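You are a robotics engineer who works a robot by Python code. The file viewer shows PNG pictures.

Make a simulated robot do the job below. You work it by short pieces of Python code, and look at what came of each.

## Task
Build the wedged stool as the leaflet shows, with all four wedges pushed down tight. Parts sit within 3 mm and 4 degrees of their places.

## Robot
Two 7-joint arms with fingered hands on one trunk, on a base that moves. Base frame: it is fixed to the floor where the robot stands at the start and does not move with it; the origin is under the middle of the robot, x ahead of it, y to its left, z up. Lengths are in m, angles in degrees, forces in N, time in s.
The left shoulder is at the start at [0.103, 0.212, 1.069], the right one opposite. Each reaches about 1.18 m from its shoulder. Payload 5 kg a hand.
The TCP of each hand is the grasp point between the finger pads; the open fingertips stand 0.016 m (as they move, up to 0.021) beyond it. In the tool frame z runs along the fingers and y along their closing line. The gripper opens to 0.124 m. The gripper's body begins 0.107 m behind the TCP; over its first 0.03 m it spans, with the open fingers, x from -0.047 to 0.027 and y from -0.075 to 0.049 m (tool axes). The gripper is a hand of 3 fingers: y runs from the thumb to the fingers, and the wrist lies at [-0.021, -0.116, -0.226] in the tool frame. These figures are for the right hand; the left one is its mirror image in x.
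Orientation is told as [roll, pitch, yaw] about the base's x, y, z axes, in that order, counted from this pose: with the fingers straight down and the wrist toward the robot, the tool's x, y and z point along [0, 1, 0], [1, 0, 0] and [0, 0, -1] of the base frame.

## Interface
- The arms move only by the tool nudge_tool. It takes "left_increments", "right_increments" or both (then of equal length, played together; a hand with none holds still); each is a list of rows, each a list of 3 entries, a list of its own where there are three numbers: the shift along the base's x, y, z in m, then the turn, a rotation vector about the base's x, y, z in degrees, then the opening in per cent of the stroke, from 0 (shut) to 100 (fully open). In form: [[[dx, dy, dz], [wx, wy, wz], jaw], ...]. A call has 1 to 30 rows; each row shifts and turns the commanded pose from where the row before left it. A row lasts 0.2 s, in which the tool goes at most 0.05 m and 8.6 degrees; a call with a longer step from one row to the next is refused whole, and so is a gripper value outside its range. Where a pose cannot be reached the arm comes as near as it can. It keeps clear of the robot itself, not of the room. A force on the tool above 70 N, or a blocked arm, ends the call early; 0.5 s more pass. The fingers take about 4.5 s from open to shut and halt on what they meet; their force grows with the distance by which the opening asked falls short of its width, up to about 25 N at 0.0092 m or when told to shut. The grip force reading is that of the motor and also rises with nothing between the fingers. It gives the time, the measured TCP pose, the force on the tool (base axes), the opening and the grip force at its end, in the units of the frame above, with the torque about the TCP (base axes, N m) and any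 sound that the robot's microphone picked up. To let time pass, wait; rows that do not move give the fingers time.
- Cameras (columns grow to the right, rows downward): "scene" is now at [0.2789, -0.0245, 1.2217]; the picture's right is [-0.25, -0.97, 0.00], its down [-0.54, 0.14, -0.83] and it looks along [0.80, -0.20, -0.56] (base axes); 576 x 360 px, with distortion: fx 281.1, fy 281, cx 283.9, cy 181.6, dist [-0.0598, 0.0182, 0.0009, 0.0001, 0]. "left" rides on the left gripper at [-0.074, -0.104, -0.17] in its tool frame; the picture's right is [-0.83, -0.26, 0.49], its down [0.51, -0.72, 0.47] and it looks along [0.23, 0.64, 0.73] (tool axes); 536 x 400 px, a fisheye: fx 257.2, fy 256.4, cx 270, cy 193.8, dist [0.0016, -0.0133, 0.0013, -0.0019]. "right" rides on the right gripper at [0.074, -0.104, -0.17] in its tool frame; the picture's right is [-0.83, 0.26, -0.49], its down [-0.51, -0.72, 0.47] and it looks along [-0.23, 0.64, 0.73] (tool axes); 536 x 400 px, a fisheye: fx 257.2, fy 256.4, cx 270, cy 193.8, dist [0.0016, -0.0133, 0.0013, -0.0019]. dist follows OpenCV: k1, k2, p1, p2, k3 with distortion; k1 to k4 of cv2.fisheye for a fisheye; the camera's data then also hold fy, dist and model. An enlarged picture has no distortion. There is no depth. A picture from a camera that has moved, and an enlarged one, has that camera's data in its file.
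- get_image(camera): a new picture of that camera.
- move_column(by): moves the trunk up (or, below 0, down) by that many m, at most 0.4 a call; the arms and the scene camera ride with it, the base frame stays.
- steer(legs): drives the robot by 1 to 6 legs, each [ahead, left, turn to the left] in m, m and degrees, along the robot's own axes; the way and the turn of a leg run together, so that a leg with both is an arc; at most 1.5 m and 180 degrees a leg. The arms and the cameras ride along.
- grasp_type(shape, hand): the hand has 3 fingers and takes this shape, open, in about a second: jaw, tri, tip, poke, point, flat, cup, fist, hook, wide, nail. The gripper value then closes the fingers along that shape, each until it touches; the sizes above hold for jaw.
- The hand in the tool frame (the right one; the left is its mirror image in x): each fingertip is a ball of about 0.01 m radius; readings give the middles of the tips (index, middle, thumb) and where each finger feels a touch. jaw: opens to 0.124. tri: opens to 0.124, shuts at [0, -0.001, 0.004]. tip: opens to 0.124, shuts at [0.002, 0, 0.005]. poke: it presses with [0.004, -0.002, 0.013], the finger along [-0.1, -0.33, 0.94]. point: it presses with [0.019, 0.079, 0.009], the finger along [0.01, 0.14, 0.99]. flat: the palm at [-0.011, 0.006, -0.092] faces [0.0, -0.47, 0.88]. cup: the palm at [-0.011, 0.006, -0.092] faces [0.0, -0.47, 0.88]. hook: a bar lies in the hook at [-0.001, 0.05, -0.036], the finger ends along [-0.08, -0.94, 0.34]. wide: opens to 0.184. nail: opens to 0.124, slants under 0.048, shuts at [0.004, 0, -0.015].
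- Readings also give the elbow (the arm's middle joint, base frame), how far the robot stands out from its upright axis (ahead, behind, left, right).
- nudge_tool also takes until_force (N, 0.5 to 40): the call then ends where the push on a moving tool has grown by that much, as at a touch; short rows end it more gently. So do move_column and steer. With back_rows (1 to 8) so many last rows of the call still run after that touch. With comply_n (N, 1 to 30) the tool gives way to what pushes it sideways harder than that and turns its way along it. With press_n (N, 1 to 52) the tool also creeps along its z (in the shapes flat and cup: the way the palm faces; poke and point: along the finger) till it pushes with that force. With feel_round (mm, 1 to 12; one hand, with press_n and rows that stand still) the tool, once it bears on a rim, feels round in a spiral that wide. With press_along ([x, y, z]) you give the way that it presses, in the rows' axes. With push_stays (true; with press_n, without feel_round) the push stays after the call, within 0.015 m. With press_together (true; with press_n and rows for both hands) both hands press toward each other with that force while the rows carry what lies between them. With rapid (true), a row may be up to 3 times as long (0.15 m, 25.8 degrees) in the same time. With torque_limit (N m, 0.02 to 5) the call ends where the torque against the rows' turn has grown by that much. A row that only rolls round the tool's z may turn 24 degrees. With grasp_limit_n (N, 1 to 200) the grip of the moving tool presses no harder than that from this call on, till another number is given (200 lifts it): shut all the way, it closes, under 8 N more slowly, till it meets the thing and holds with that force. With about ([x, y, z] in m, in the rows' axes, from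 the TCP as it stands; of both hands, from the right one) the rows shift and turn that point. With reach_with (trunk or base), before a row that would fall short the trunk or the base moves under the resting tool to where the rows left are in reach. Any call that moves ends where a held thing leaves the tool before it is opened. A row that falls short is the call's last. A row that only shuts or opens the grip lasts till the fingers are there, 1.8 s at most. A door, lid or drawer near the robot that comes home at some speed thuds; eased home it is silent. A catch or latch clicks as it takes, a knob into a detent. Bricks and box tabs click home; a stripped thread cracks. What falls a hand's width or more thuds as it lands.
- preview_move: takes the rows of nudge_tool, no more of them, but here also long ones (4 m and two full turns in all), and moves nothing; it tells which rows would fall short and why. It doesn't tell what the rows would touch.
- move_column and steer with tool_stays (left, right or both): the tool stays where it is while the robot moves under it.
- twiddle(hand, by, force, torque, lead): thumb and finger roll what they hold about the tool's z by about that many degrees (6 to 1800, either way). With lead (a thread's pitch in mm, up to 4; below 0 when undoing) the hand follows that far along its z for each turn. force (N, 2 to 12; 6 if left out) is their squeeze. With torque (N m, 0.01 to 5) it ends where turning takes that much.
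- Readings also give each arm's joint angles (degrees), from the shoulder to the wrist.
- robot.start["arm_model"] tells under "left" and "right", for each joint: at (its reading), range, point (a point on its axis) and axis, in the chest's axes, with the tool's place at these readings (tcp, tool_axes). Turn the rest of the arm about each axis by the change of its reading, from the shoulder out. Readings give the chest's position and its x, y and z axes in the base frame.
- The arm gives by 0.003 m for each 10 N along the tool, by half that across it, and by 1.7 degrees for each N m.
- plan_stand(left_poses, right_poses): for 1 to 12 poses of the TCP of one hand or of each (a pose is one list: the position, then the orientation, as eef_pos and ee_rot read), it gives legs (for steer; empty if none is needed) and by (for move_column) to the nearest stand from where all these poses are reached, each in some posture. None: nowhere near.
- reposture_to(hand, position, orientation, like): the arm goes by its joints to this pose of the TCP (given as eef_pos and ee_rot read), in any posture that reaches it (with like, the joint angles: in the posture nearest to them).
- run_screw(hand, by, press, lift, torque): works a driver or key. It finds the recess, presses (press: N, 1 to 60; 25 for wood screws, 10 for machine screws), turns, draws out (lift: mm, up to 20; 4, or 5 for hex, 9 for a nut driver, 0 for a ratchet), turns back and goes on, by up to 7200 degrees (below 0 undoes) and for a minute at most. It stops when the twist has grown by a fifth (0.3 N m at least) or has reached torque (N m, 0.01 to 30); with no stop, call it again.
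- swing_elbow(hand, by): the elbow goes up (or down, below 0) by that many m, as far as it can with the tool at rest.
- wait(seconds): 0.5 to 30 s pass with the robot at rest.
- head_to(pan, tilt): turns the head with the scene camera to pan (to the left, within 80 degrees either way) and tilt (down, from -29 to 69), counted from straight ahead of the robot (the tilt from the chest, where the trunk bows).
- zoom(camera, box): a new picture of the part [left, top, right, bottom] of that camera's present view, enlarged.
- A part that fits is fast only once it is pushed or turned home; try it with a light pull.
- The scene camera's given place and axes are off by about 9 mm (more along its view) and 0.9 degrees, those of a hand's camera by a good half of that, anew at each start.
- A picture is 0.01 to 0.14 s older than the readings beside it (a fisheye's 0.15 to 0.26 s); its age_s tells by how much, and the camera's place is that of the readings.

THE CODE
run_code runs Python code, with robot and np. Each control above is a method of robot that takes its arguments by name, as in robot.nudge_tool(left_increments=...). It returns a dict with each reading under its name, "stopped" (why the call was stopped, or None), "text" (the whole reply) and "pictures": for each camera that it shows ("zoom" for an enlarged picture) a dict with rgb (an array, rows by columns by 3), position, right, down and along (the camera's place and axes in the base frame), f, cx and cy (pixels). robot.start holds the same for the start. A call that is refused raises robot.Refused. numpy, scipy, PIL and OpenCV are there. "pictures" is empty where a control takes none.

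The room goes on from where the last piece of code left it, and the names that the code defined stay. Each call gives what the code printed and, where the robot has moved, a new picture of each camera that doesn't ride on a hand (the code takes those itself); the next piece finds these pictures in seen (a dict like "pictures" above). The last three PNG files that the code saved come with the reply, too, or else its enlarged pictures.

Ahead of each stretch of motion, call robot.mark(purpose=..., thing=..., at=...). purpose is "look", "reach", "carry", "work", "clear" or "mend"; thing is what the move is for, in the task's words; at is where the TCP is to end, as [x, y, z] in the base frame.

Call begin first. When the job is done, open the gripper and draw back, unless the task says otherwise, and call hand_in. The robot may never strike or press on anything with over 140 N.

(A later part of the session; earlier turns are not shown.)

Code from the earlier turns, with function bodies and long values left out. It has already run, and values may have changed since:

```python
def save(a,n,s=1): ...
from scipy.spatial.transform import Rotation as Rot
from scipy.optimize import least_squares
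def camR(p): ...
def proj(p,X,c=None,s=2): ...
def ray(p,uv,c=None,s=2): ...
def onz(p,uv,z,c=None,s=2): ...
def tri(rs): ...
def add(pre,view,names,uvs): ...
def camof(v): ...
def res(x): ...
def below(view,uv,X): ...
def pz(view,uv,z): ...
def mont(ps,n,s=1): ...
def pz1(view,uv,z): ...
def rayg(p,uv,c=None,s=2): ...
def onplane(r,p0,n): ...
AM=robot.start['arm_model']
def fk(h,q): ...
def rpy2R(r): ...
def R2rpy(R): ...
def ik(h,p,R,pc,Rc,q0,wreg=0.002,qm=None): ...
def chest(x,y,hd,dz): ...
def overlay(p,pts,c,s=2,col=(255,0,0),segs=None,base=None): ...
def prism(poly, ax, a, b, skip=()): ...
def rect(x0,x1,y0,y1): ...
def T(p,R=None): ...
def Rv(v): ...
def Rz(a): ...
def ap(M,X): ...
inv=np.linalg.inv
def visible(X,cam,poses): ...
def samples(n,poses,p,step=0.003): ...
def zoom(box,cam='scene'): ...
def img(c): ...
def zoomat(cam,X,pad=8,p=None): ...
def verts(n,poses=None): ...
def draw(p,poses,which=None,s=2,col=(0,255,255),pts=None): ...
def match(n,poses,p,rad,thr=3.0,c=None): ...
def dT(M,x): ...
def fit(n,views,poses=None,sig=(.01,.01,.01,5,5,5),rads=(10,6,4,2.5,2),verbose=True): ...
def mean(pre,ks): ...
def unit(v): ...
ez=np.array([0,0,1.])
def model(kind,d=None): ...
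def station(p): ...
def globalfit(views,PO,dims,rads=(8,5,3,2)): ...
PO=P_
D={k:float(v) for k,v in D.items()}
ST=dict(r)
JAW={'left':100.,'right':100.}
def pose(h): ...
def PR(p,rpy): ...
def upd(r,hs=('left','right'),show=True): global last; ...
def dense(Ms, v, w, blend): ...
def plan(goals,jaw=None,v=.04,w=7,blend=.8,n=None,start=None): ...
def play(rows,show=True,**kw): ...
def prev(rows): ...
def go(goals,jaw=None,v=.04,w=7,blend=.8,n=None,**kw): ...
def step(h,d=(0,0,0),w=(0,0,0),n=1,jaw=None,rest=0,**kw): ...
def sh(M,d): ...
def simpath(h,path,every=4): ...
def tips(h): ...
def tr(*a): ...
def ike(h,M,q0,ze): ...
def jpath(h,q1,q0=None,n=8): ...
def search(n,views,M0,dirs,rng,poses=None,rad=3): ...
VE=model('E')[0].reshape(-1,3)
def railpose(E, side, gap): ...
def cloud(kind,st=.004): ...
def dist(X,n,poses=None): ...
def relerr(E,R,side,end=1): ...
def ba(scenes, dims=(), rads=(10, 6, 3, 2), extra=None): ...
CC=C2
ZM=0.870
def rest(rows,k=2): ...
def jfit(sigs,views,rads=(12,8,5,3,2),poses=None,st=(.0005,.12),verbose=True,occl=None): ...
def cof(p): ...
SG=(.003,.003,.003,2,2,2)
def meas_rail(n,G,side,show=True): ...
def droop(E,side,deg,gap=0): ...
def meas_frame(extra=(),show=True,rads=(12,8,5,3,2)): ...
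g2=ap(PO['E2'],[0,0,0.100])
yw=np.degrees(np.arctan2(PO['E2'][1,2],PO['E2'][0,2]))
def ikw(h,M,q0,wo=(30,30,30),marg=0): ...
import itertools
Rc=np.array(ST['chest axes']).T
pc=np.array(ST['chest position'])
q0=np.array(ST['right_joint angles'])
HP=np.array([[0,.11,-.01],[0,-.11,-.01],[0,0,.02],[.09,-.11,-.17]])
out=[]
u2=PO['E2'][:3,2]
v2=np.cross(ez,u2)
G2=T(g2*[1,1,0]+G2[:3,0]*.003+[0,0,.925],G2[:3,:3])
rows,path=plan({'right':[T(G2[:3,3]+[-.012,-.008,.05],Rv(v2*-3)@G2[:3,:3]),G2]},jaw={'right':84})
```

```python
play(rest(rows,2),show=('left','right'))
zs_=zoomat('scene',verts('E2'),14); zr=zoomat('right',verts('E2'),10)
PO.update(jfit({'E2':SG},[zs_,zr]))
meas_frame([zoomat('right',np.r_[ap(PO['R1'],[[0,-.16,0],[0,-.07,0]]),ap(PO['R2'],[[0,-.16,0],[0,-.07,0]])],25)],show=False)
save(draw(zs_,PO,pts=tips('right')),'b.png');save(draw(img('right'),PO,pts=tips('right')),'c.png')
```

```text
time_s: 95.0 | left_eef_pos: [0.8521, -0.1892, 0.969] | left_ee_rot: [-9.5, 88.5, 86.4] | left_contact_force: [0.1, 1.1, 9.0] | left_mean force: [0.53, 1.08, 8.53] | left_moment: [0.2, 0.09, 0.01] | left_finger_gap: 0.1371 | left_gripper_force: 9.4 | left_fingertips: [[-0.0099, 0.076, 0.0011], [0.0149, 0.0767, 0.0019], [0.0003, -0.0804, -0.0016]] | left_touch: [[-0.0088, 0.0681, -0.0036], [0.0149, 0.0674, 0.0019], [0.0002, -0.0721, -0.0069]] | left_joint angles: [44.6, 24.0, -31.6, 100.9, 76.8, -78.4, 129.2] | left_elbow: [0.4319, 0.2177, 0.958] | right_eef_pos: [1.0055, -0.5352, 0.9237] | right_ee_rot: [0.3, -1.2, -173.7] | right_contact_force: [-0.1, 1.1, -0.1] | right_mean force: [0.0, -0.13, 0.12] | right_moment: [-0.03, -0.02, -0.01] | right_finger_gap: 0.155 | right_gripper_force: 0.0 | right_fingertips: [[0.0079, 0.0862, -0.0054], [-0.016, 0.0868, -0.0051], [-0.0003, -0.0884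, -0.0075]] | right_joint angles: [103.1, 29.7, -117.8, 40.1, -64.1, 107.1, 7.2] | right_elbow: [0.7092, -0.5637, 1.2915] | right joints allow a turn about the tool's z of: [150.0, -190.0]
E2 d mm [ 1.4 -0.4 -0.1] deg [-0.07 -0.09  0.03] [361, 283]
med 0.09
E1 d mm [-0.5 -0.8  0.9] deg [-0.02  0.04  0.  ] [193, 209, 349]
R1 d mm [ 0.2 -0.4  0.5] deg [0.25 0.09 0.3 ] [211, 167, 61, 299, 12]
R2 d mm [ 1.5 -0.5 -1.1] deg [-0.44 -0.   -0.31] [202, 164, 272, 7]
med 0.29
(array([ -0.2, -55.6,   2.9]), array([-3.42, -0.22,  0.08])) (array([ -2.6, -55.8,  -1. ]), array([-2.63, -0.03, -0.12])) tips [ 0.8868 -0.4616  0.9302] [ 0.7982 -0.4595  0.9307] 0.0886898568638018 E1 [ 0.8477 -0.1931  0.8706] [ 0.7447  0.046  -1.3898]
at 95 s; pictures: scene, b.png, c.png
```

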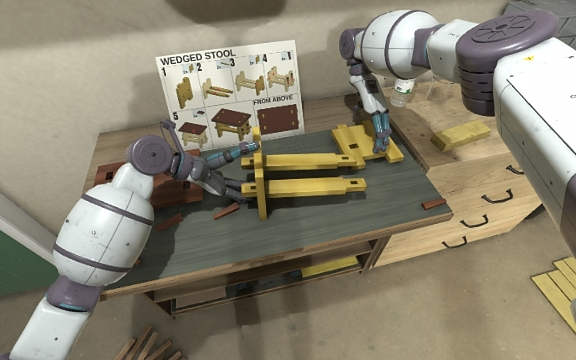

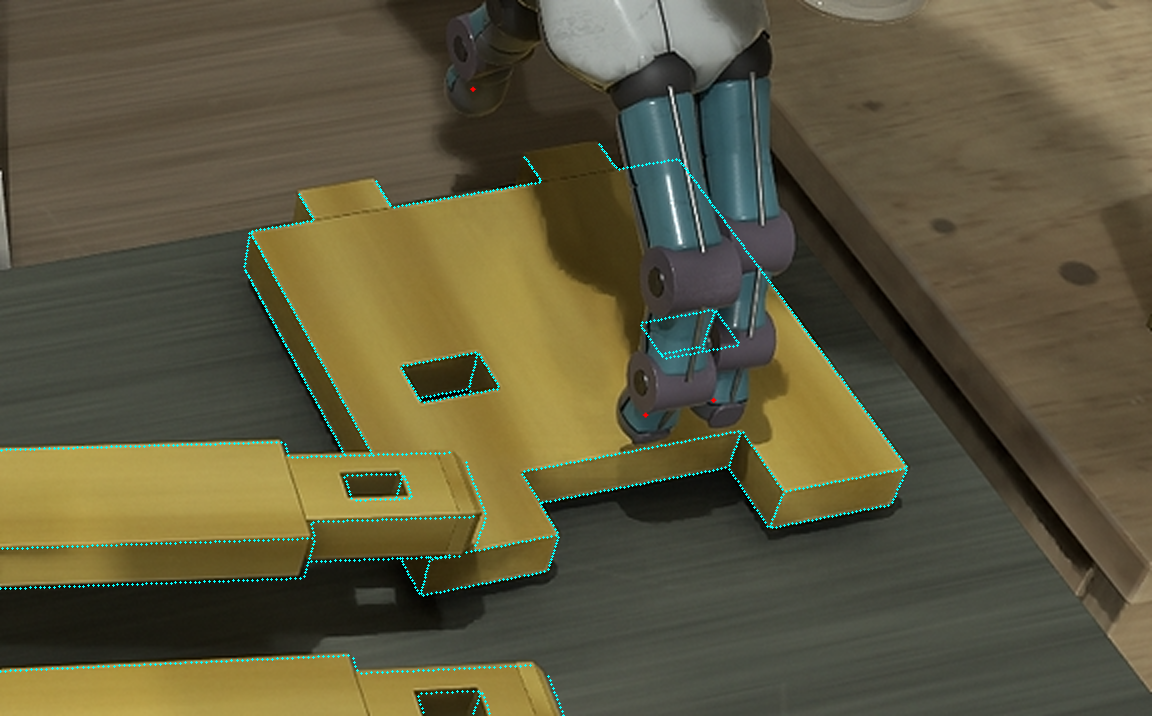

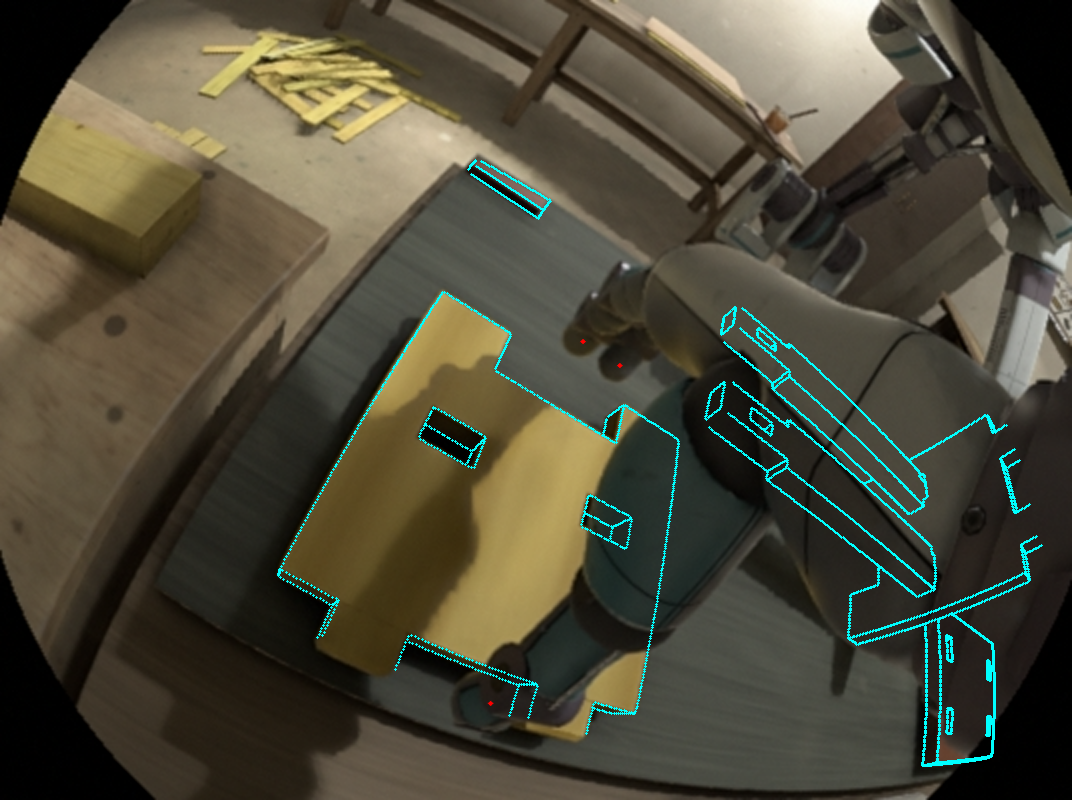

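```python
g2=ap(PO['E2'],[0,0,0.100]); G2=T(g2*[1,1,0]+G2[:3,0]*.0025+[0,0,.8875],pose('right')[:3,:3])
go({'right':G2},jaw={'right':82},v=.015,show=False)
play({'right':[[[0,0,0],[0,0,0],68.]]*2},grasp_limit_n=10)
GE2=inv(pose('right'))@PO['E2']
robot.mark(purpose='carry',thing='second end of the stool',at=[0.842,-0.42,0.97])
step('right',[0,-.003,.015],n=3,rest=2)
PO['E2']=pose('right')@GE2
zs_=zoomat('scene',verts('E2'),14); zr=zoomat('right',verts('E2'),10)
PO.update(jfit({'E2':SG},[zs_,zr])); GE2=inv(pose('right'))@PO['E2']; print(GE2)
save(draw(zs_,PO,pts=tips('right')),'b.png')
```

```text
time_s: 97.7 | right_eef_pos: [1.0033, -0.5328, 0.8879] | right_ee_rot: [0.4, -1.4, -173.8] | right_contact_force: [1.6, -0.4, 1.7] | right_mean force: [-0.19, -0.03, 1.18] | right_moment: [-0.04, 0.06, 0.06] | right_finger_gap: 0.1395 | right_gripper_force: 9.7 | right_fingertips: [[0.0089, 0.0764, -0.0005], [-0.0149, 0.0768, 0.0012], [0.0012, -0.0791, -0.0021]] | right_touch: [[0.009, 0.0696, -0.0055], [-0.0156, 0.0688, 0.0016], [0.0008, -0.071, -0.0058]] | right_joint angles: [100.0, 28.1, -117.6, 37.0, -64.6, 105.6, 5.8] | right_elbow: [0.7123, -0.5508, 1.2681] | right joints allow a turn about the tool's z of: [150.0, -190.0]
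time_s: 98.8 | right_eef_pos: [1.0042, -0.5383, 0.9035] | right_ee_rot: [0.4, -1.2, -173.8] | right_contact_force: [-0.2, -0.4, -1.8] | right_mean force: [-0.27, 0.25, -2.29] | right_moment: [-0.02, 0.04, 0.03] | right_finger_gap: 0.1389 | right_gripper_force: 10.3 | right_fingertips: [[0.0075, 0.0769, -0.0001], [-0.0166, 0.0764, 0.0008], [0.0012, -0.0791, -0.0021]] | right_touch: [[0.0091, 0.0692, -0.0064], [-0.0153, 0.0695, 0.0008], [0.0014, -0.0708, -0.0058]] | right_joint angles: [102.0, 29.0, -119.6, 38.8, -63.0, 105.5, 6.1] | right_elbow: [0.7131, -0.5581, 1.2831] | right joints allow a turn about the tool's z of: [150.0, -180.0]
E2 d mm [-0.7  2.2 -0.7] deg [ 0.19  0.22 -0.05] [337, 265]
med 0.09
[[ 1.     -0.0094 -0.0011 -0.0031]
 [-0.0013 -0.0224 -0.9997  0.0981]
 [ 0.0094  0.9997 -0.0224  0.0043]
 [ 0.      0.      0.      1.    ]]
at 99 s; pictures: scene, b.png
```

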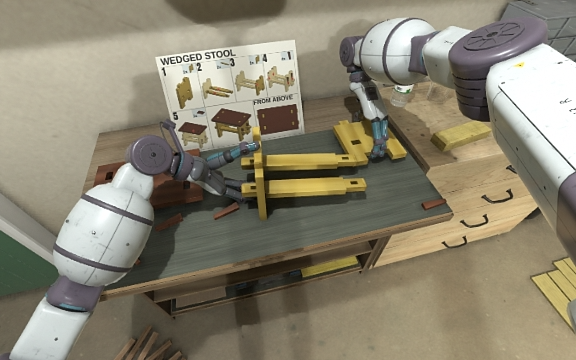

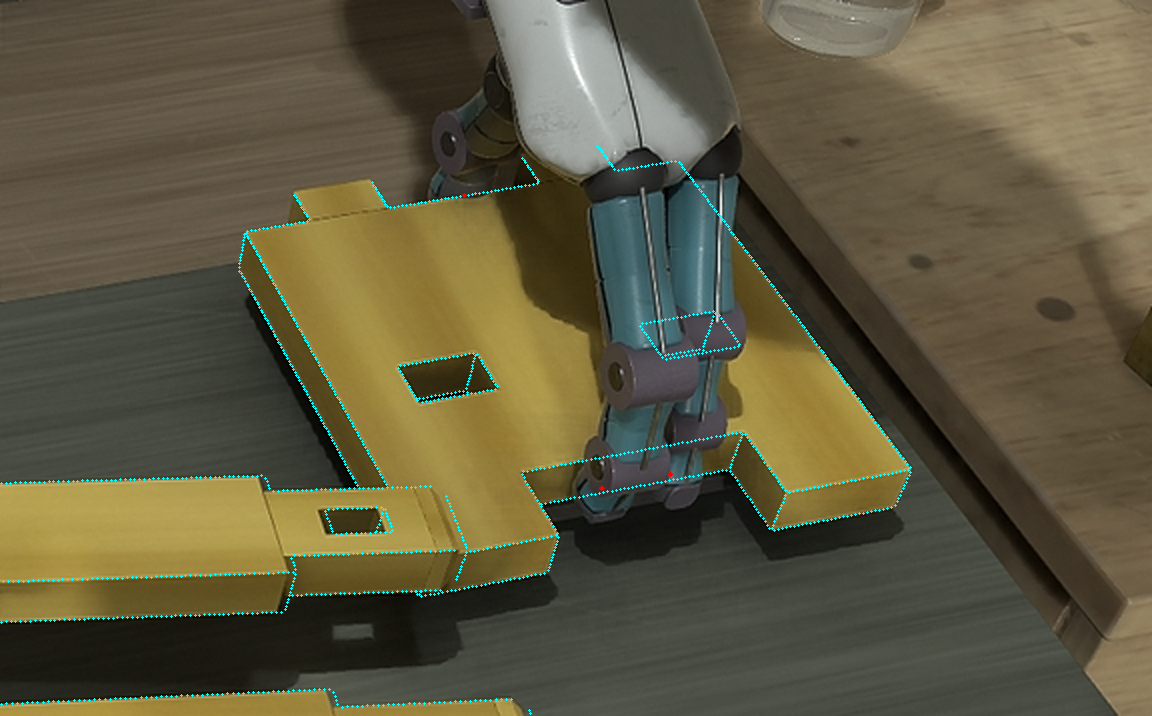

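```python
PO['R2']=droop(PO['E1'],-1,3.1,.001)
YS=-1.4; XS=Rz(YS)[:,0]; VS=Rz(YS)[:,1]
E2T=T([0.8418,-0.481,ZM+.003],Rz(YS)); H1=E2T@inv(GE2); H0=pose('right')
ax=Rot.from_matrix(H1[:3,:3]@H0[:3,:3].T).as_rotvec(degrees=True); print(ax)
way=[]
for s,x,y in ((0,1.0,-.565),(.17,.975,-.585),(.34,.945,-.595),(.5,.915,-.595),(.67,.885,-.575),(.84,.855,-.54),(1,.842,-.505)):
    M=T([x,y,.9],Rv(ax*s)@H0[:3,:3]); X=ap(M@GE2,VE); M[2,3]+=ZM+(.015 if s==1 else .032)-X[:,2].min(); way.append(M)
way.append(H1)
c=ap(PO['E1'],[0,-.005,0]); TL=T(c,Rv(-XS*4.3))@inv(T(c)); HL=TL@pose('left')
rows,path=plan({'right':way,'left':HL},v=.03,w=7,blend=1.2); print(len(rows['left'])); prev(rows); simpath('right',path['right'],6)
PT_={n:TL@PO[n] for n in ('R1','R2')}
print(np.round([min(dist(ap(M@GE2,cloud('E')),n,P) for n in ('R1','R2') for P in (PO,PT_)) for M in path['right']],3))
```

```text
[ 71.0041 -65.3685  63.5314]
21
preview: every row is in reach
left fingertips at the last pose, as now bent (base frame): [[0.861, -0.186, 0.89], [0.837, -0.19, 0.889], [0.852, -0.176, 1.046]]
right fingertips at the last pose, as now bent (base frame): [[0.852, -0.484, 0.895], [0.828, -0.483, 0.895], [0.846, -0.483, 1.051]]
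0 [ 102.   29. -120.   39.  -63.  106.    6.] 0.0 elbow [ 0.71 -0.56  1.28] wrist [ 1.12 -0.5   1.13]
6 [ 112.   53. -116.   71.  -69.   91.   -5.] 0.0 elbow [ 0.61 -0.73  1.35] wrist [ 1.01 -0.6   1.21]
12 [ 112.   75. -109.   92.  -66.   73.  -36.] 0.0 elbow [ 0.47 -0.83  1.34] wrist [ 0.88 -0.7   1.23]
18 [ 100.   80. -107.   96.  -41.   56.  -85.] 0.0 elbow [ 0.42 -0.85  1.31] wrist [ 0.81 -0.73  1.14]
21 [  95.   77. -106.   94.  -34.   53.  -97.] 0.0 elbow [ 0.45 -0.84  1.3 ] wrist [ 0.82 -0.71  1.09]
[0.012 0.013 0.023 0.036 0.044 0.05  0.058 0.063 0.073 0.083 0.092 0.098 0.096 0.094 0.089 0.081 0.073 0.063 0.05  0.035 0.021 0.011]
at 99 s; pictures: scene
```

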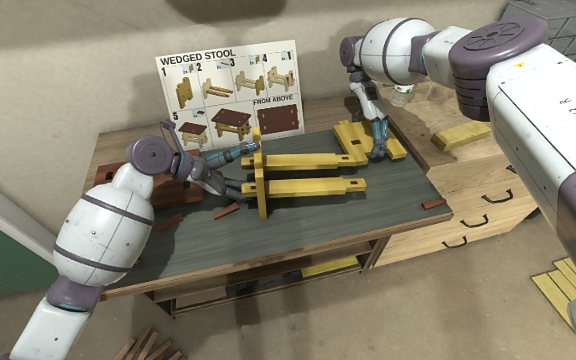

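```python
way[-1]=sh(H1,[0,-.003,.003])
rows,path=plan({'right':way,'left':HL},v=.03,w=7,blend=1.2)
play(rest(rows,3))
for n in ('E1','R1','R2'): PO[n]=TL@PO[n]
def err2():
    o=[]
    for n,s in (('R1',1),('R2',-1)):
        A=inv(PO['E2'])@PO[n]; o.append((ap(A,[0,-(D['rl']+D['tn']),0])-[s*D['hx'],D['t']/2,D['hz']])*1000)
    print('tips in E2',o[0].round(1),o[1].round(1),'rot',Rot.from_matrix(A[:3,:3]).as_rotvec(degrees=True).round(2),'E2',PO['E2'][:3,3],Rot.from_matrix(PO['E2'][:3,:3]).as_rotvec(degrees=True).round(2))
    print('E1',PO['E1'][:3,3],Rot.from_matrix(PO['E1'][:3,:3]@Rz(180)).as_rotvec(degrees=True).round(2),relerr(PO['E1'],PO['R1'],1),relerr(PO['E1'],PO['R2'],-1))
    return np.array(o)
def meas_e2(G,rads=(12,8,5,3,2)):
    if G is not None: PO['E2']=pose('right')@G
    ps=img('scene'); tp=np.r_[ap(PO['R1'],[[0,-.17,0],[0,-.09,0]]),ap(PO['R2'],[[0,-.17,0],[0,-.09,0]])]
    vs=[zoomat('scene',tp,9,ps),zoomat('scene',verts('E2'),5,ps),zoomat('right',verts('E2'),5),zoomat('left',verts('E1'),5),zoomat('scene',np.r_[ap(PO['R1'],[[0,.16,0],[0,0,0]]),ap(PO['R2'],[[0,.16,0],[0,0,0]])],10,ps),zoomat('scene',verts('E1'),5,ps)]
    PO.update(jfit({'E1':SG,'R1':SG,'R2':SG,'E2':SG},vs,rads=rads))
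    mont([draw(z,PO,s=1) for z in vs[1:5]],'a.png'); save(draw(vs[0],PO),'b.png')
    return inv(pose('right'))@PO['E2'],err2(),vs
GE2,e,vs=meas_e2(GE2,(16,12,8,5,3,2))
```

```text
time_s: 103.7 | left_eef_pos: [0.8528, -0.1835, 0.9677] | left_ee_rot: [173.3, 87.5, -90.9] | left_contact_force: [-0.3, -0.7, 8.1] | left_mean force: [-0.03, -0.46, 8.5] | left_moment: [0.2, 0.05, -0.05] | left_finger_gap: 0.1385 | left_gripper_force: 10.4 | left_fingertips: [[-0.009, 0.0749, 0.0011], [0.0152, 0.0758, 0.0009], [0.0005, -0.0808, -0.0026]] | left_touch: [[-0.009, 0.0674, -0.0039], [0.0154, 0.068, 0.001], [-0.0006, -0.0716, -0.0071]] | left_joint angles: [43.0, 23.8, -29.6, 99.7, 80.2, -77.2, 126.0] | left_elbow: [0.4207, 0.217, 0.9505] | right_eef_pos: [0.8448, -0.4845, 0.9743] | right_ee_rot: [-0.5, 88.9, -92.5] | right_contact_force: [-0.5, 0.6, -2.4] | right_mean force: [0.1, -0.06, -2.24] | right_moment: [-0.03, -0.02, -0.03] | right_finger_gap: 0.138 | right_gripper_force: 9.6 | right_fingertips: [[0.0092, 0.0777, 0.0007], [-0.0146, 0.0775, 0.0007], [0.0005, -0.0779, -0.0021]] | right_touch: [[0.0091, 0.0705, -0.0052], [-0.015, 0.0697, 0.001], [0.0001, -0.07, -0.005]] | right_joint angles: [95.5, 77.0, -106.5, 94.6, -34.1, 53.0, -97.3] | right_elbow: [0.4497, -0.8432, 1.2976] | left joints allow a turn about the tool's z of: [80.0, -100.0] | right joints allow a turn about the tool's z of: [100.0, -50.0]
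E1 d mm [0.3 1.1 0.2] deg [0.44 0.02 0.04] [140, 207, 171, 314]
R1 d mm [ 0.7  0.6 -0.5] deg [ 0.44 -0.09  0.11] [147, 206, 59, 188, 270]
R2 d mm [ 2.1  0.7 -1.8] deg [0.28 0.   0.23] [138, 218, 184, 255]
E2 d mm [ 0.9 -0.4  0.4] deg [ 0.24 -0.49  1.61] [149, 390, 264, 63]
med 0.27
a.png cell 576 536
tips in E2 [ 1.  18.2 -7.4] [ 2.3 20.5 -5.9] rot [-0.61  0.6  -1.31] E2 [ 0.8427 -0.4824  0.8766] [ 0.43 -0.54  0.15]
E1 [ 0.848  -0.192   0.8711] [-3.12  0.12 -1.35] (array([ -0.3, -55.7,   3.1]), array([-3.43, -0.11,  0.14])) (array([ -1.2, -55.7,   0.9]), array([-2.94,  0.02,  0.19]))
at 104 s; pictures: scene, a.png, b.png
```

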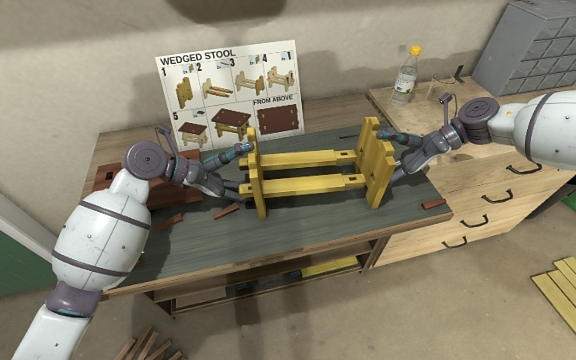

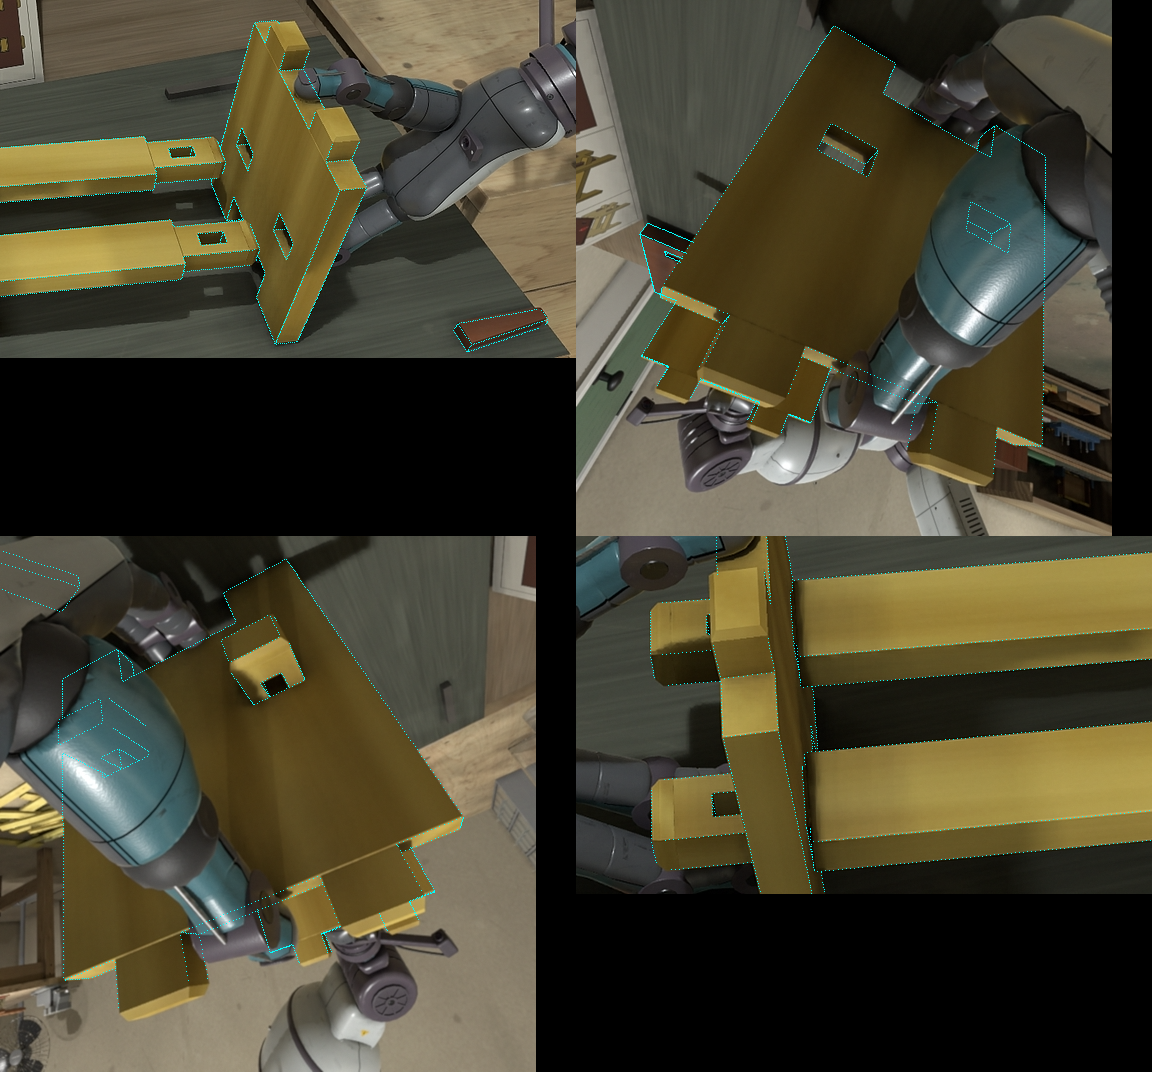

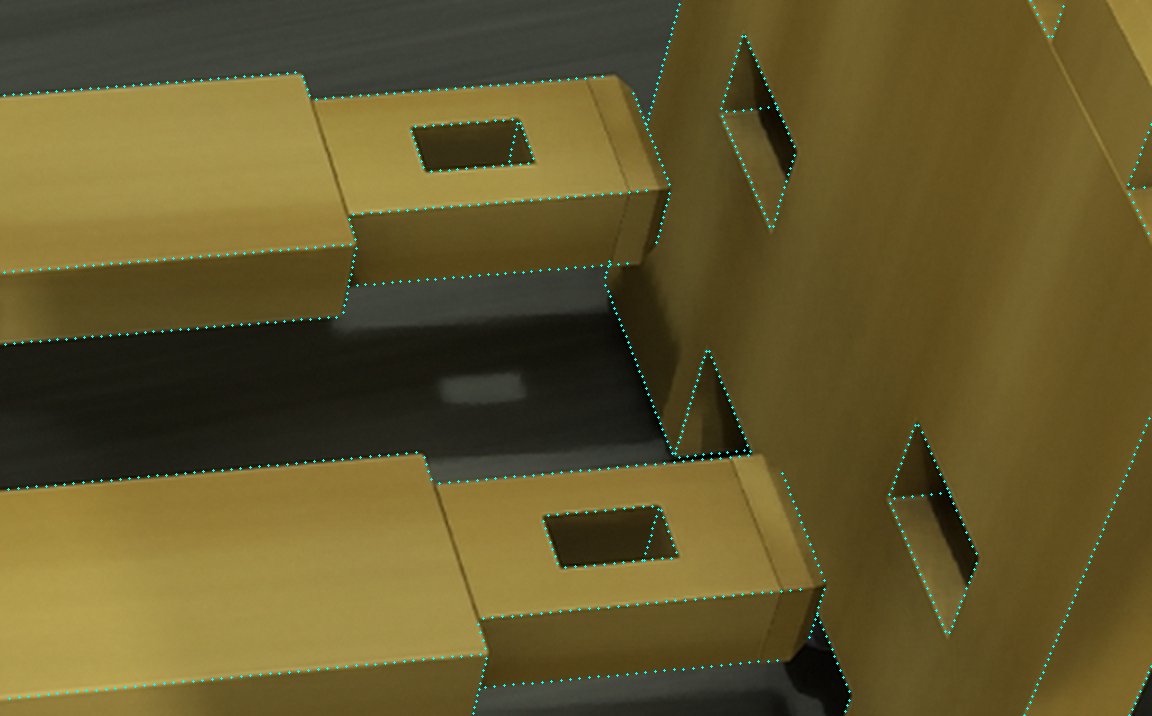

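```python
def jfit(sigs,views,rads=(12,8,5,3,2),poses=None,st=(.0005,.12),verbose=True,extra=None):
    poses=dict(poses or PO); ns=list(sigs); M0={n:poses[n].copy() for n in ns}; sts=sorted({station(p) for p in views})
    extra=extra or (lambda P:np.zeros(1))
    sg=np.concatenate([np.r_[sigs[n][:3],np.radians(sigs[n][3:])] for n in ns]+[np.r_[[st[0]]*3,[np.radians(st[1])]*3]]*len(sts)); x=np.zeros(len(sg))
    def un(x):
        y=(x*sg).reshape(-1,6); return {n:dT(M0[n],y[j]) for j,n in enumerate(ns)},dict(zip(sts,y[len(ns):]))
    for rad in rads:
        P,S=un(x); poses.update(P); ms=[]
        for p in views:
            for n in ns:
                if n in p.get('skip',()): continue
                m=match(n,poses,p,rad,c=CC[p['cam']]+S[station(p)])
                if m is not None and len(m[0])>3: ms.append((p,n,m))
        def f(x):
            P,S=un(x); o=[]
            for p,n,(I,s,q,nr) in ms:
                E=model(n[0])[0]; o.append(((proj(p,ap(P[n],E[I,0]*(1-s)+E[I,1]*s),CC[p['cam']]+S[station(p)],1)-q)*nr).sum(1))
            return np.concatenate(o+[extra({**poses,**P})])
        ne=len(extra(poses)); r0=f(x); J=np.array([(f(x+1e-4*e)-r0)/1e-4 for e in np.eye(len(x))]).T; dx=np.zeros(len(x))
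        for _ in range(20):
            r=r0+J@dx; w=1/(1+(r/max(.5,rad/4))**2)/3; w[-ne:]=1
            A=J.T@(J*w[:,None])+np.eye(len(x)); dx=np.linalg.solve(A,-J.T@(w*r0)-x)
        x=x+dx
    P,S=un(x); y=(x*sg).reshape(-1,6)
    for p in views: p['dc']=S[station(p)]
    if verbose:
        for j,n in enumerate(ns): print(n,'d mm',(y[j,:3]*1000).round(1),'deg',np.degrees(y[j,3:]).round(2),[len(m[0]) for p,nn,m in ms if nn==n])
        print('med',np.median(np.abs(r)).round(2))
    return P
def inhole(P,e='E1',droopy=True):
    o=[];dr=[]; sgn=1 if e=='E1' else -1
    for n,s in (('R1',1),('R2',-1)):
        A=inv(P[e])@P[n]; q=ap(A,[0,sgn*(D['rl']+D['t']/2),0])-[-sgn*s*D['hx'],0,D['hz']]; w=Rot.from_matrix(A[:3,:3]@Rz(180*(sgn>0))).as_rotvec(degrees=True)
        o+=[q[0]/.0003,q[2]/(.0001 if droopy else .0003),w[1]/.2]; dr.append(w[0])
    return np.array(o+[(dr[0]-dr[1])/.05])
def meas_e2(G,rads=(12,8,5,3,2),extra=inhole):
    if G is not None: PO['E2']=pose('right')@G
    ps=img('scene'); tp=np.r_[ap(PO['R1'],[[0,-.17,0],[0,-.09,0]]),ap(PO['R2'],[[0,-.17,0],[0,-.09,0]])]
    vs=[zoomat('scene',tp,9,ps),zoomat('scene',verts('E2'),5,ps),zoomat('right',ap(PO['E2'],[[.045,-.015,.079]]),45),zoomat('left',verts('E1'),5),zoomat('scene',np.r_[ap(PO['R1'],[[0,.16,0],[0,0,0]]),ap(PO['R2'],[[0,.16,0],[0,0,0]])],10,ps),zoomat('scene',verts('E1'),5,ps),zoomat('right',verts('E2'),5)]
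    PO.update(jfit({'E1':SG,'R1':SG,'R2':SG,'E2':SG},vs,rads=rads,extra=extra))
    mont([draw(z,PO,s=1) for z in vs[1:5]],'a.png'); save(draw(vs[0],PO),'b.png')
    return inv(pose('right'))@PO['E2'],err2(),vs
GE2,e,vs=meas_e2(GE2)
c=ap(PO['E1'],[0,-.008,0]); TL=T(c,Rv(-XS*.65))@inv(T(c))
def e2target(gap,TL=np.eye(4)):
    a,b=[ap(TL@PO[n],[0,-(D['rl']+D['tn']),0]) for n in ('R1','R2')]; y=unit((TL@PO['R1'])[:3,1]+(TL@PO['R2'])[:3,1]); x=unit(a-b); x=unit(x-y*(x@y)); R=np.c_[x,y,np.cross(x,y)]
    return T((a+b)/2-R@[0,D['t']/2+gap,D['hz']],R)
Et=e2target(.005,TL); print(Et)
play(rest(plan({'right':Et@inv(GE2),'left':TL@pose('left')},n=3)[0],3))
for n in ('E1','R1','R2'): PO[n]=TL@PO[n]
GE2,e,vs=meas_e2(GE2)
```

```text
E1 d mm [0.1 0.1 0.1] deg [ 0.04 -0.05 -0.02] [208, 167, 314, 143]
R1 d mm [-0.1 -0.1 -0.2] deg [ 0.04 -0.09 -0.01] [150, 209, 60, 187, 269]
R2 d mm [-0.6 -0.2  0.5] deg [ 0.53 -0.01  0.36] [141, 222, 188, 257]
E2 d mm [ 0.1 -0.3 -0.6] deg [-0.03  0.   -0.  ] [136, 391, 70, 61, 263]
med 0.26
a.png cell 576 536
tips in E2 [ 0.8 18.4 -7. ] [ 2.5 20.5 -6.2] rot [-0.05  0.59 -0.94] E2 [ 0.8428 -0.4827  0.8759] [ 0.4  -0.54  0.15]
E1 [ 0.8482 -0.1919  0.8712] [-3.08  0.07 -1.37] (array([ -0.2, -55.6,   2.9]), array([-3.43, -0.07,  0.15])) (array([  0.5, -55.4,   2.8]), array([-3.43, -0.02,  0.58]))
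[[ 0.9998  0.0176  0.0007  0.8435]
 [-0.0176  0.9998  0.0052 -0.4682]
 [-0.0006 -0.0052  1.      0.8726]
 [ 0.      0.      0.      1.    ]]
time_s: 105.2 | left_eef_pos: [0.8525, -0.1825, 0.9678] | left_ee_rot: [174.6, 86.7, -89.8] | left_contact_force: [-0.2, -0.1, 7.4] | left_mean force: [-0.81, -0.04, 7.11] | left_moment: [0.26, 0.09, 0.01] | left_finger_gap: 0.1385 | left_gripper_force: 9.6 | left_fingertips: [[-0.0089, 0.0757, 0.0007], [0.0152, 0.0767, 0.0012], [0.0005, -0.0808, -0.0026]] | left_touch: [[-0.0089, 0.0677, -0.0038], [0.0154, 0.0681, 0.001], [-0.0003, -0.0721, -0.0067]] | left_joint angles: [42.7, 23.7, -29.3, 99.4, 80.8, -77.0, 125.4] | left_elbow: [0.4199, 0.2206, 0.9489] | right_eef_pos: [0.8464, -0.4698, 0.972] | right_ee_rot: [-13.2, 87.9, -106.2] | right_contact_force: [0.2, 0.1, -2.0] | right_mean force: [0.05, -0.13, -2.52] | right_moment: [-0.01, -0.02, -0.01] | right_finger_gap: 0.1376 | right_gripper_force: 10.1 | right_fingertips: [[0.0094, 0.0793, 0.0008], [-0.0146, 0.0775, 0.0007], [0.0017, -0.0782, -0.002]] | right_touch: [[0.0084, 0.0707, -0.0047], [-0.0151, 0.07, 0.0009], [0.0012, -0.0684, -0.0043]] | right_joint angles: [95.7, 76.5, -106.6, 96.2, -35.9, 50.8, -94.1] | right_elbow: [0.4515, -0.8402, 1.2953] | left joints allow a turn about the tool's z of: [80.0, -100.0] | right joints allow a turn about the tool's z of: [310.0, -40.0]
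E1 d mm [-0.6 -0.7  0. ] deg [-0.13  0.01  0.09] [208, 169, 316, 144]
R1 d mm [-0.2 -0.4 -0.1] deg [0.02 0.01 0.18] [147, 219, 60, 183, 261]
R2 d mm [-0.2 -0.6 -0.1] deg [0.03 0.03 0.15] [141, 232, 183, 253]
E2 d mm [-1.6 -1.4 -0.7] deg [-0.39  0.73 -0.71] [181, 364, 73, 52, 261]
med 0.29
a.png cell 576 536
tips in E2 [-0.2  6.7  0.3] [ 1.4  6.  -0.7] rot [ 0.65 -0.61  0.91] E2 [ 0.842  -0.4709  0.8729] [-0.92  0.71 -1.56]
E1 [ 0.8475 -0.1926  0.8713] [-3.86  0.08 -1.28] (array([ -0.1, -55.6,   3. ]), array([-3.59, -0.07,  0.25])) (array([  0.4, -55.3,   3. ]), array([-3.59, -0.03,  0.63]))
at 105 s; pictures: scene, a.png, b.png
```

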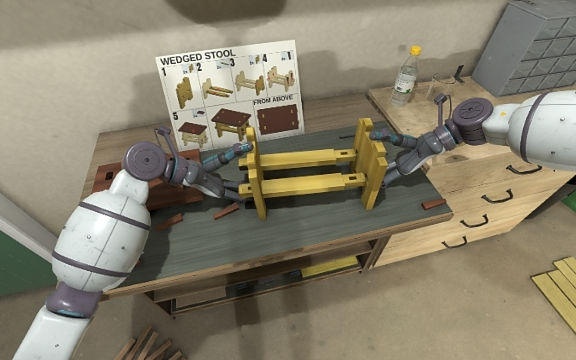

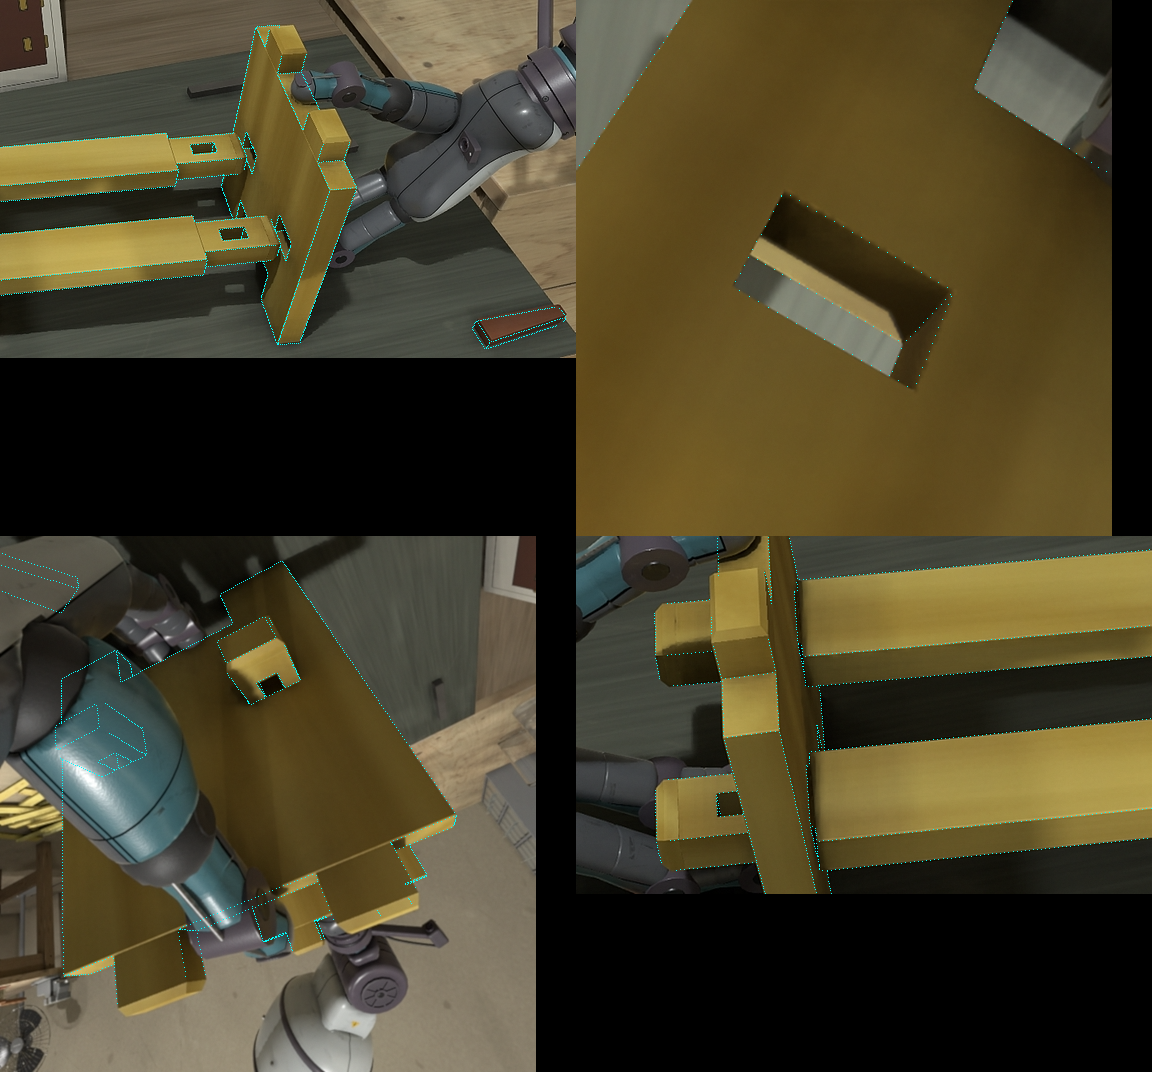

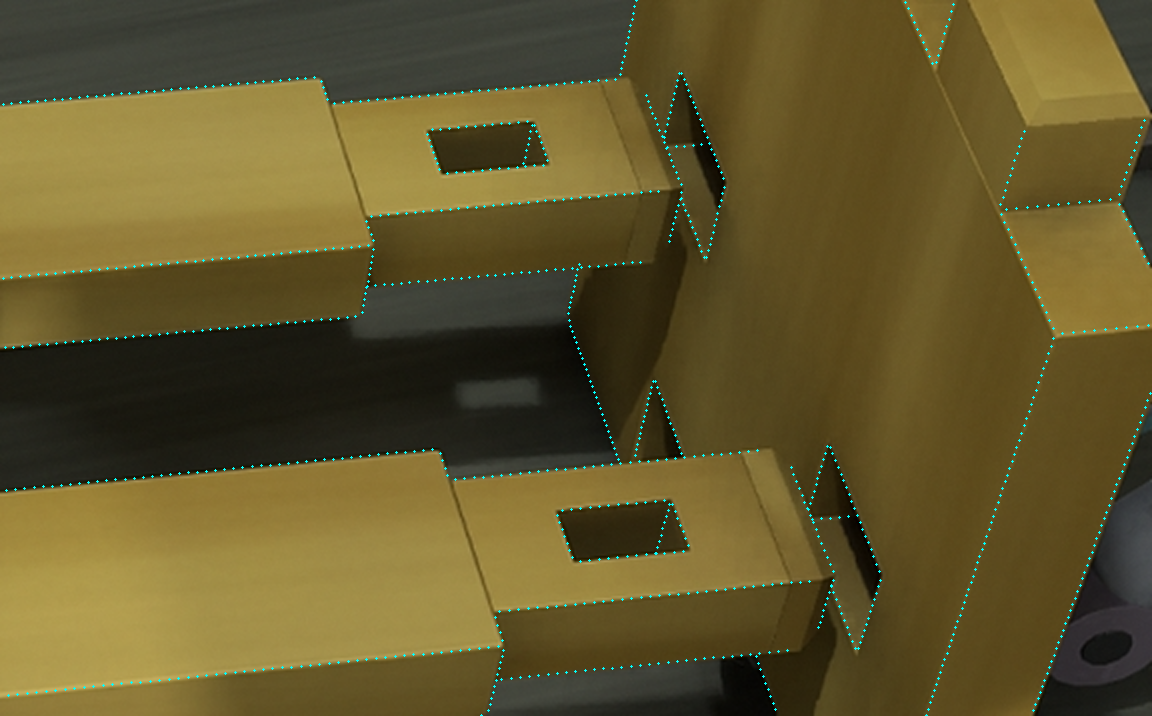

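```python
robot.mark(purpose='work',thing='second end of the stool',at=[0.846,-0.409,0.97])
Re=PO['E2'][:3,:3]; ax=unit(PO['R1'][:3,1]+PO['R2'][:3,1])
step('right',Re@[.0006,0,.0001]+ax*.0042,n=1,rest=3,show=False)
GE2,e,vs=meas_e2(GE2); m=e.mean(0)
if abs(m[0])<.9 and -1.2<m[2]<.7:
    step('right',Re@[m[0]/1000,0,(m[2]+.2)/1000]+ax*(m[1]/1000+.007),n=3,until_force=4,show=('left','right'))
    GE2,e,vs=meas_e2(GE2)
```

```text
E1 d mm [ 0.9  0.4 -0.5] deg [ 0.   -0.02 -0.02] [208, 169, 317, 143]
R1 d mm [ 0.4  0.4 -0. ] deg [-0.21 -0.02 -0.2 ] [151, 224, 64, 182, 263, 8]
R2 d mm [ 0.4  0.4 -0.1] deg [-0.21 -0.03 -0.18] [141, 236, 184, 253]
E2 d mm [1.  2.1 0.1] deg [-0.03 -0.52 -0.2 ] [177, 345, 71, 46, 264]
med 0.24
a.png cell 576 536
tips in E2 [-1.6  2.5  1.3] [0.1 1.5 1. ] rot [ 0.46 -0.14  1.03] E2 [ 0.844  -0.4662  0.872 ] [-0.93  0.2  -1.86]
E1 [ 0.8484 -0.1922  0.8708] [-3.86  0.06 -1.3 ] (array([ -0.2, -55.6,   2.8]), array([-3.38, -0.08,  0.07])) (array([  0.4, -55.4,   2.8]), array([-3.38, -0.02,  0.48]))
at 106 s; pictures: scene, a.png, b.png
```

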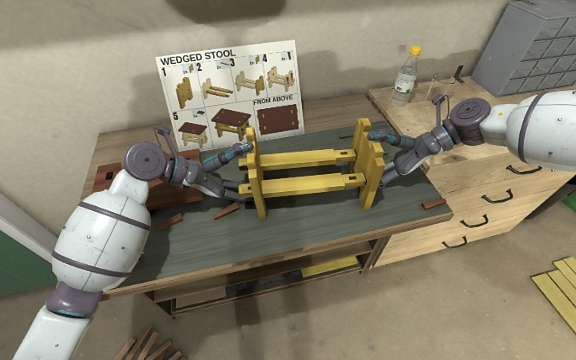

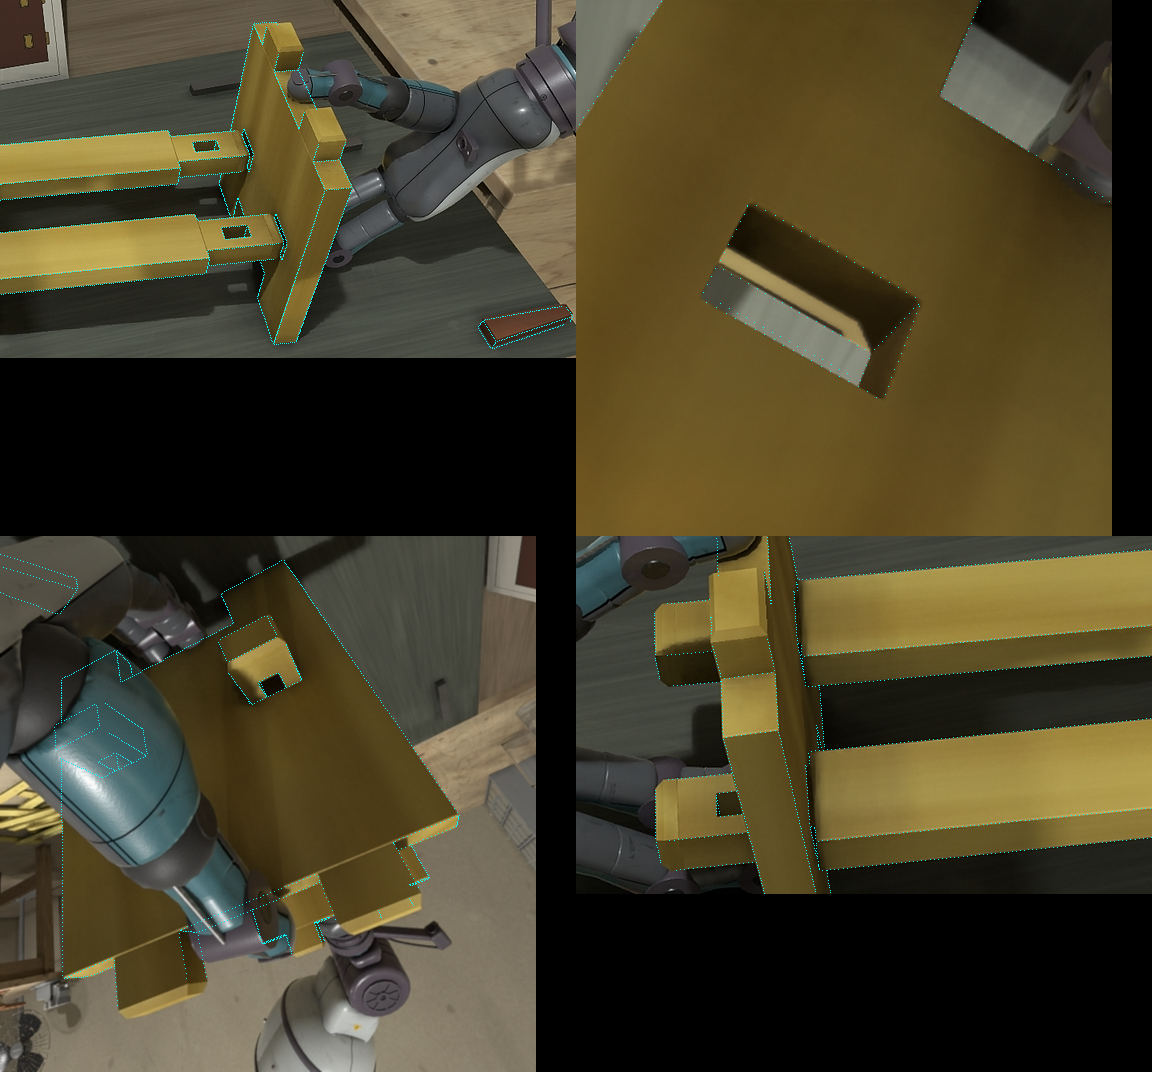

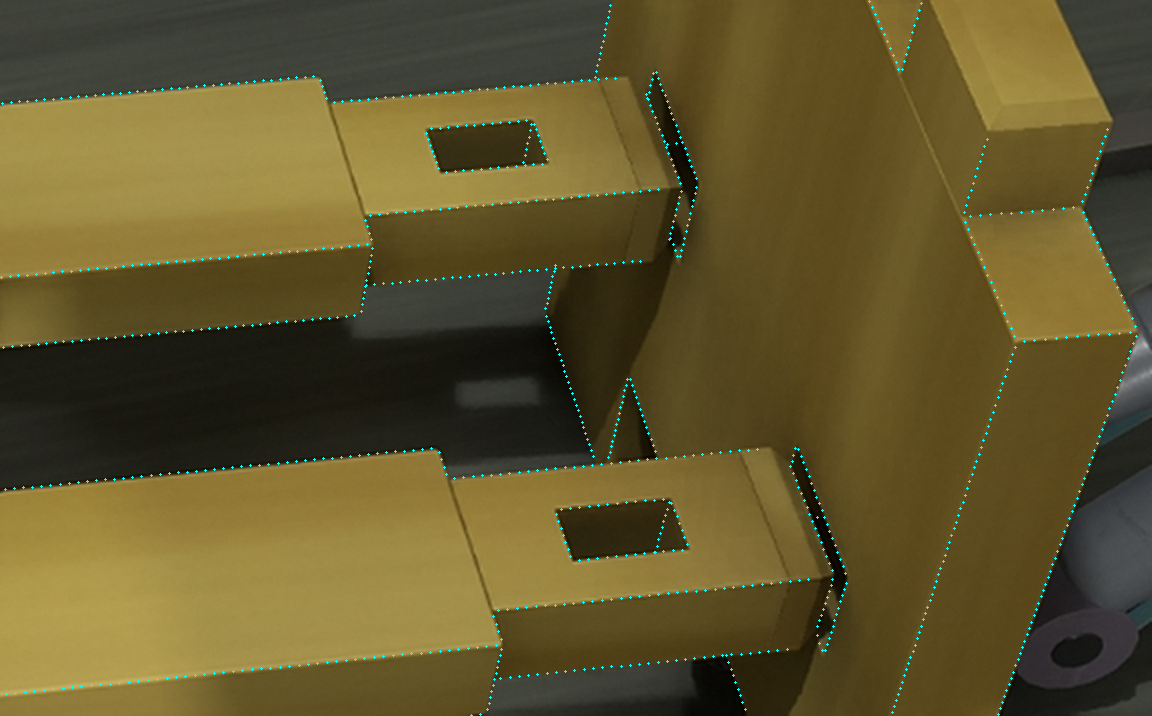

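```python
rows={'right':[[list(map(float,Re@[-.0005,0,.0007]+ax*.0015)),[0,0,0],68.]]+[[list(map(float,ax*.003)),[0,0,.15],68.]]*3}
play(rows,until_force=4,show=('left','right'))
GE2,e,vs=meas_e2(GE2)
```

```text
time_s: 107.5 | left_eef_pos: [0.8526, -0.1815, 0.9694] | left_ee_rot: [176.8, 86.7, -87.6] | left_contact_force: [-0.9, -1.0, 9.5] | left_moment: [0.22, 0.02, -0.01] | left_finger_gap: 0.1394 | left_gripper_force: 10.0 | left_fingertips: [[-0.0089, 0.0757, 0.0007], [0.016, 0.0772, 0.0003], [0.0005, -0.0805, -0.0014]] | left_touch: [[-0.0091, 0.0692, -0.0055], [0.0164, 0.0681, 0.0012], [0.0002, -0.0712, -0.0069]] | left_joint angles: [42.7, 23.7, -29.3, 99.5, 80.7, -76.9, 125.4] | left_elbow: [0.4199, 0.2206, 0.9489] | right_eef_pos: [0.8472, -0.4566, 0.972] | right_ee_rot: [-12.8, 87.8, -105.4] | right_contact_force: [0.0, 0.5, -2.0] | right_moment: [-0.01, -0.01, 0.03] | right_finger_gap: 0.1379 | right_gripper_force: 9.5 | right_fingertips: [[0.0084, 0.0784, -0.0005], [-0.015, 0.0774, 0.0019], [-0.0003, -0.077, -0.0019]] | right_touch: [[0.0093, 0.0698, -0.0049], [-0.0153, 0.07, 0.0012], [0.0005, -0.0699, -0.0056]] | right_joint angles: [95.5, 75.7, -106.4, 97.0, -36.6, 49.9, -93.1] | right_elbow: [0.4597, -0.8393, 1.2938] | right joints allow a turn about the tool's z of: [310.0, -40.0]
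E1 d mm [0.1 0.2 0. ] deg [-0.02 -0.03  0.09] [208, 169, 317, 142]
R1 d mm [-0.   0.5  0.6] deg [-0.27 -0.01 -0.02] [136, 221, 11, 61, 183, 261, 13]
R2 d mm [-0.2  0.3  0.4] deg [-0.26 -0.02 -0.12] [127, 231, 184, 253]
E2 d mm [ 0.1 -0.7  0.2] deg [ 0.04 -0.02  0.04] [153, 321, 59, 54, 251]
med 0.26
a.png cell 576 536
tips in E2 [-1.2 -7.3  1.3] [ 0.1 -7.7  0.9] rot [ 0.26 -0.12  0.37] E2 [ 0.8439 -0.4564  0.8732] [-1.    0.17 -1.32]
E1 [ 0.8485 -0.192   0.8708] [-3.88  0.03 -1.21] (array([ -0.2, -55.8,   2.7]), array([-3.13, -0.1 , -0.04])) (array([  0.2, -55.5,   2.6]), array([-3.14, -0.04,  0.27]))
at 108 s; pictures: scene, a.png, b.png
```

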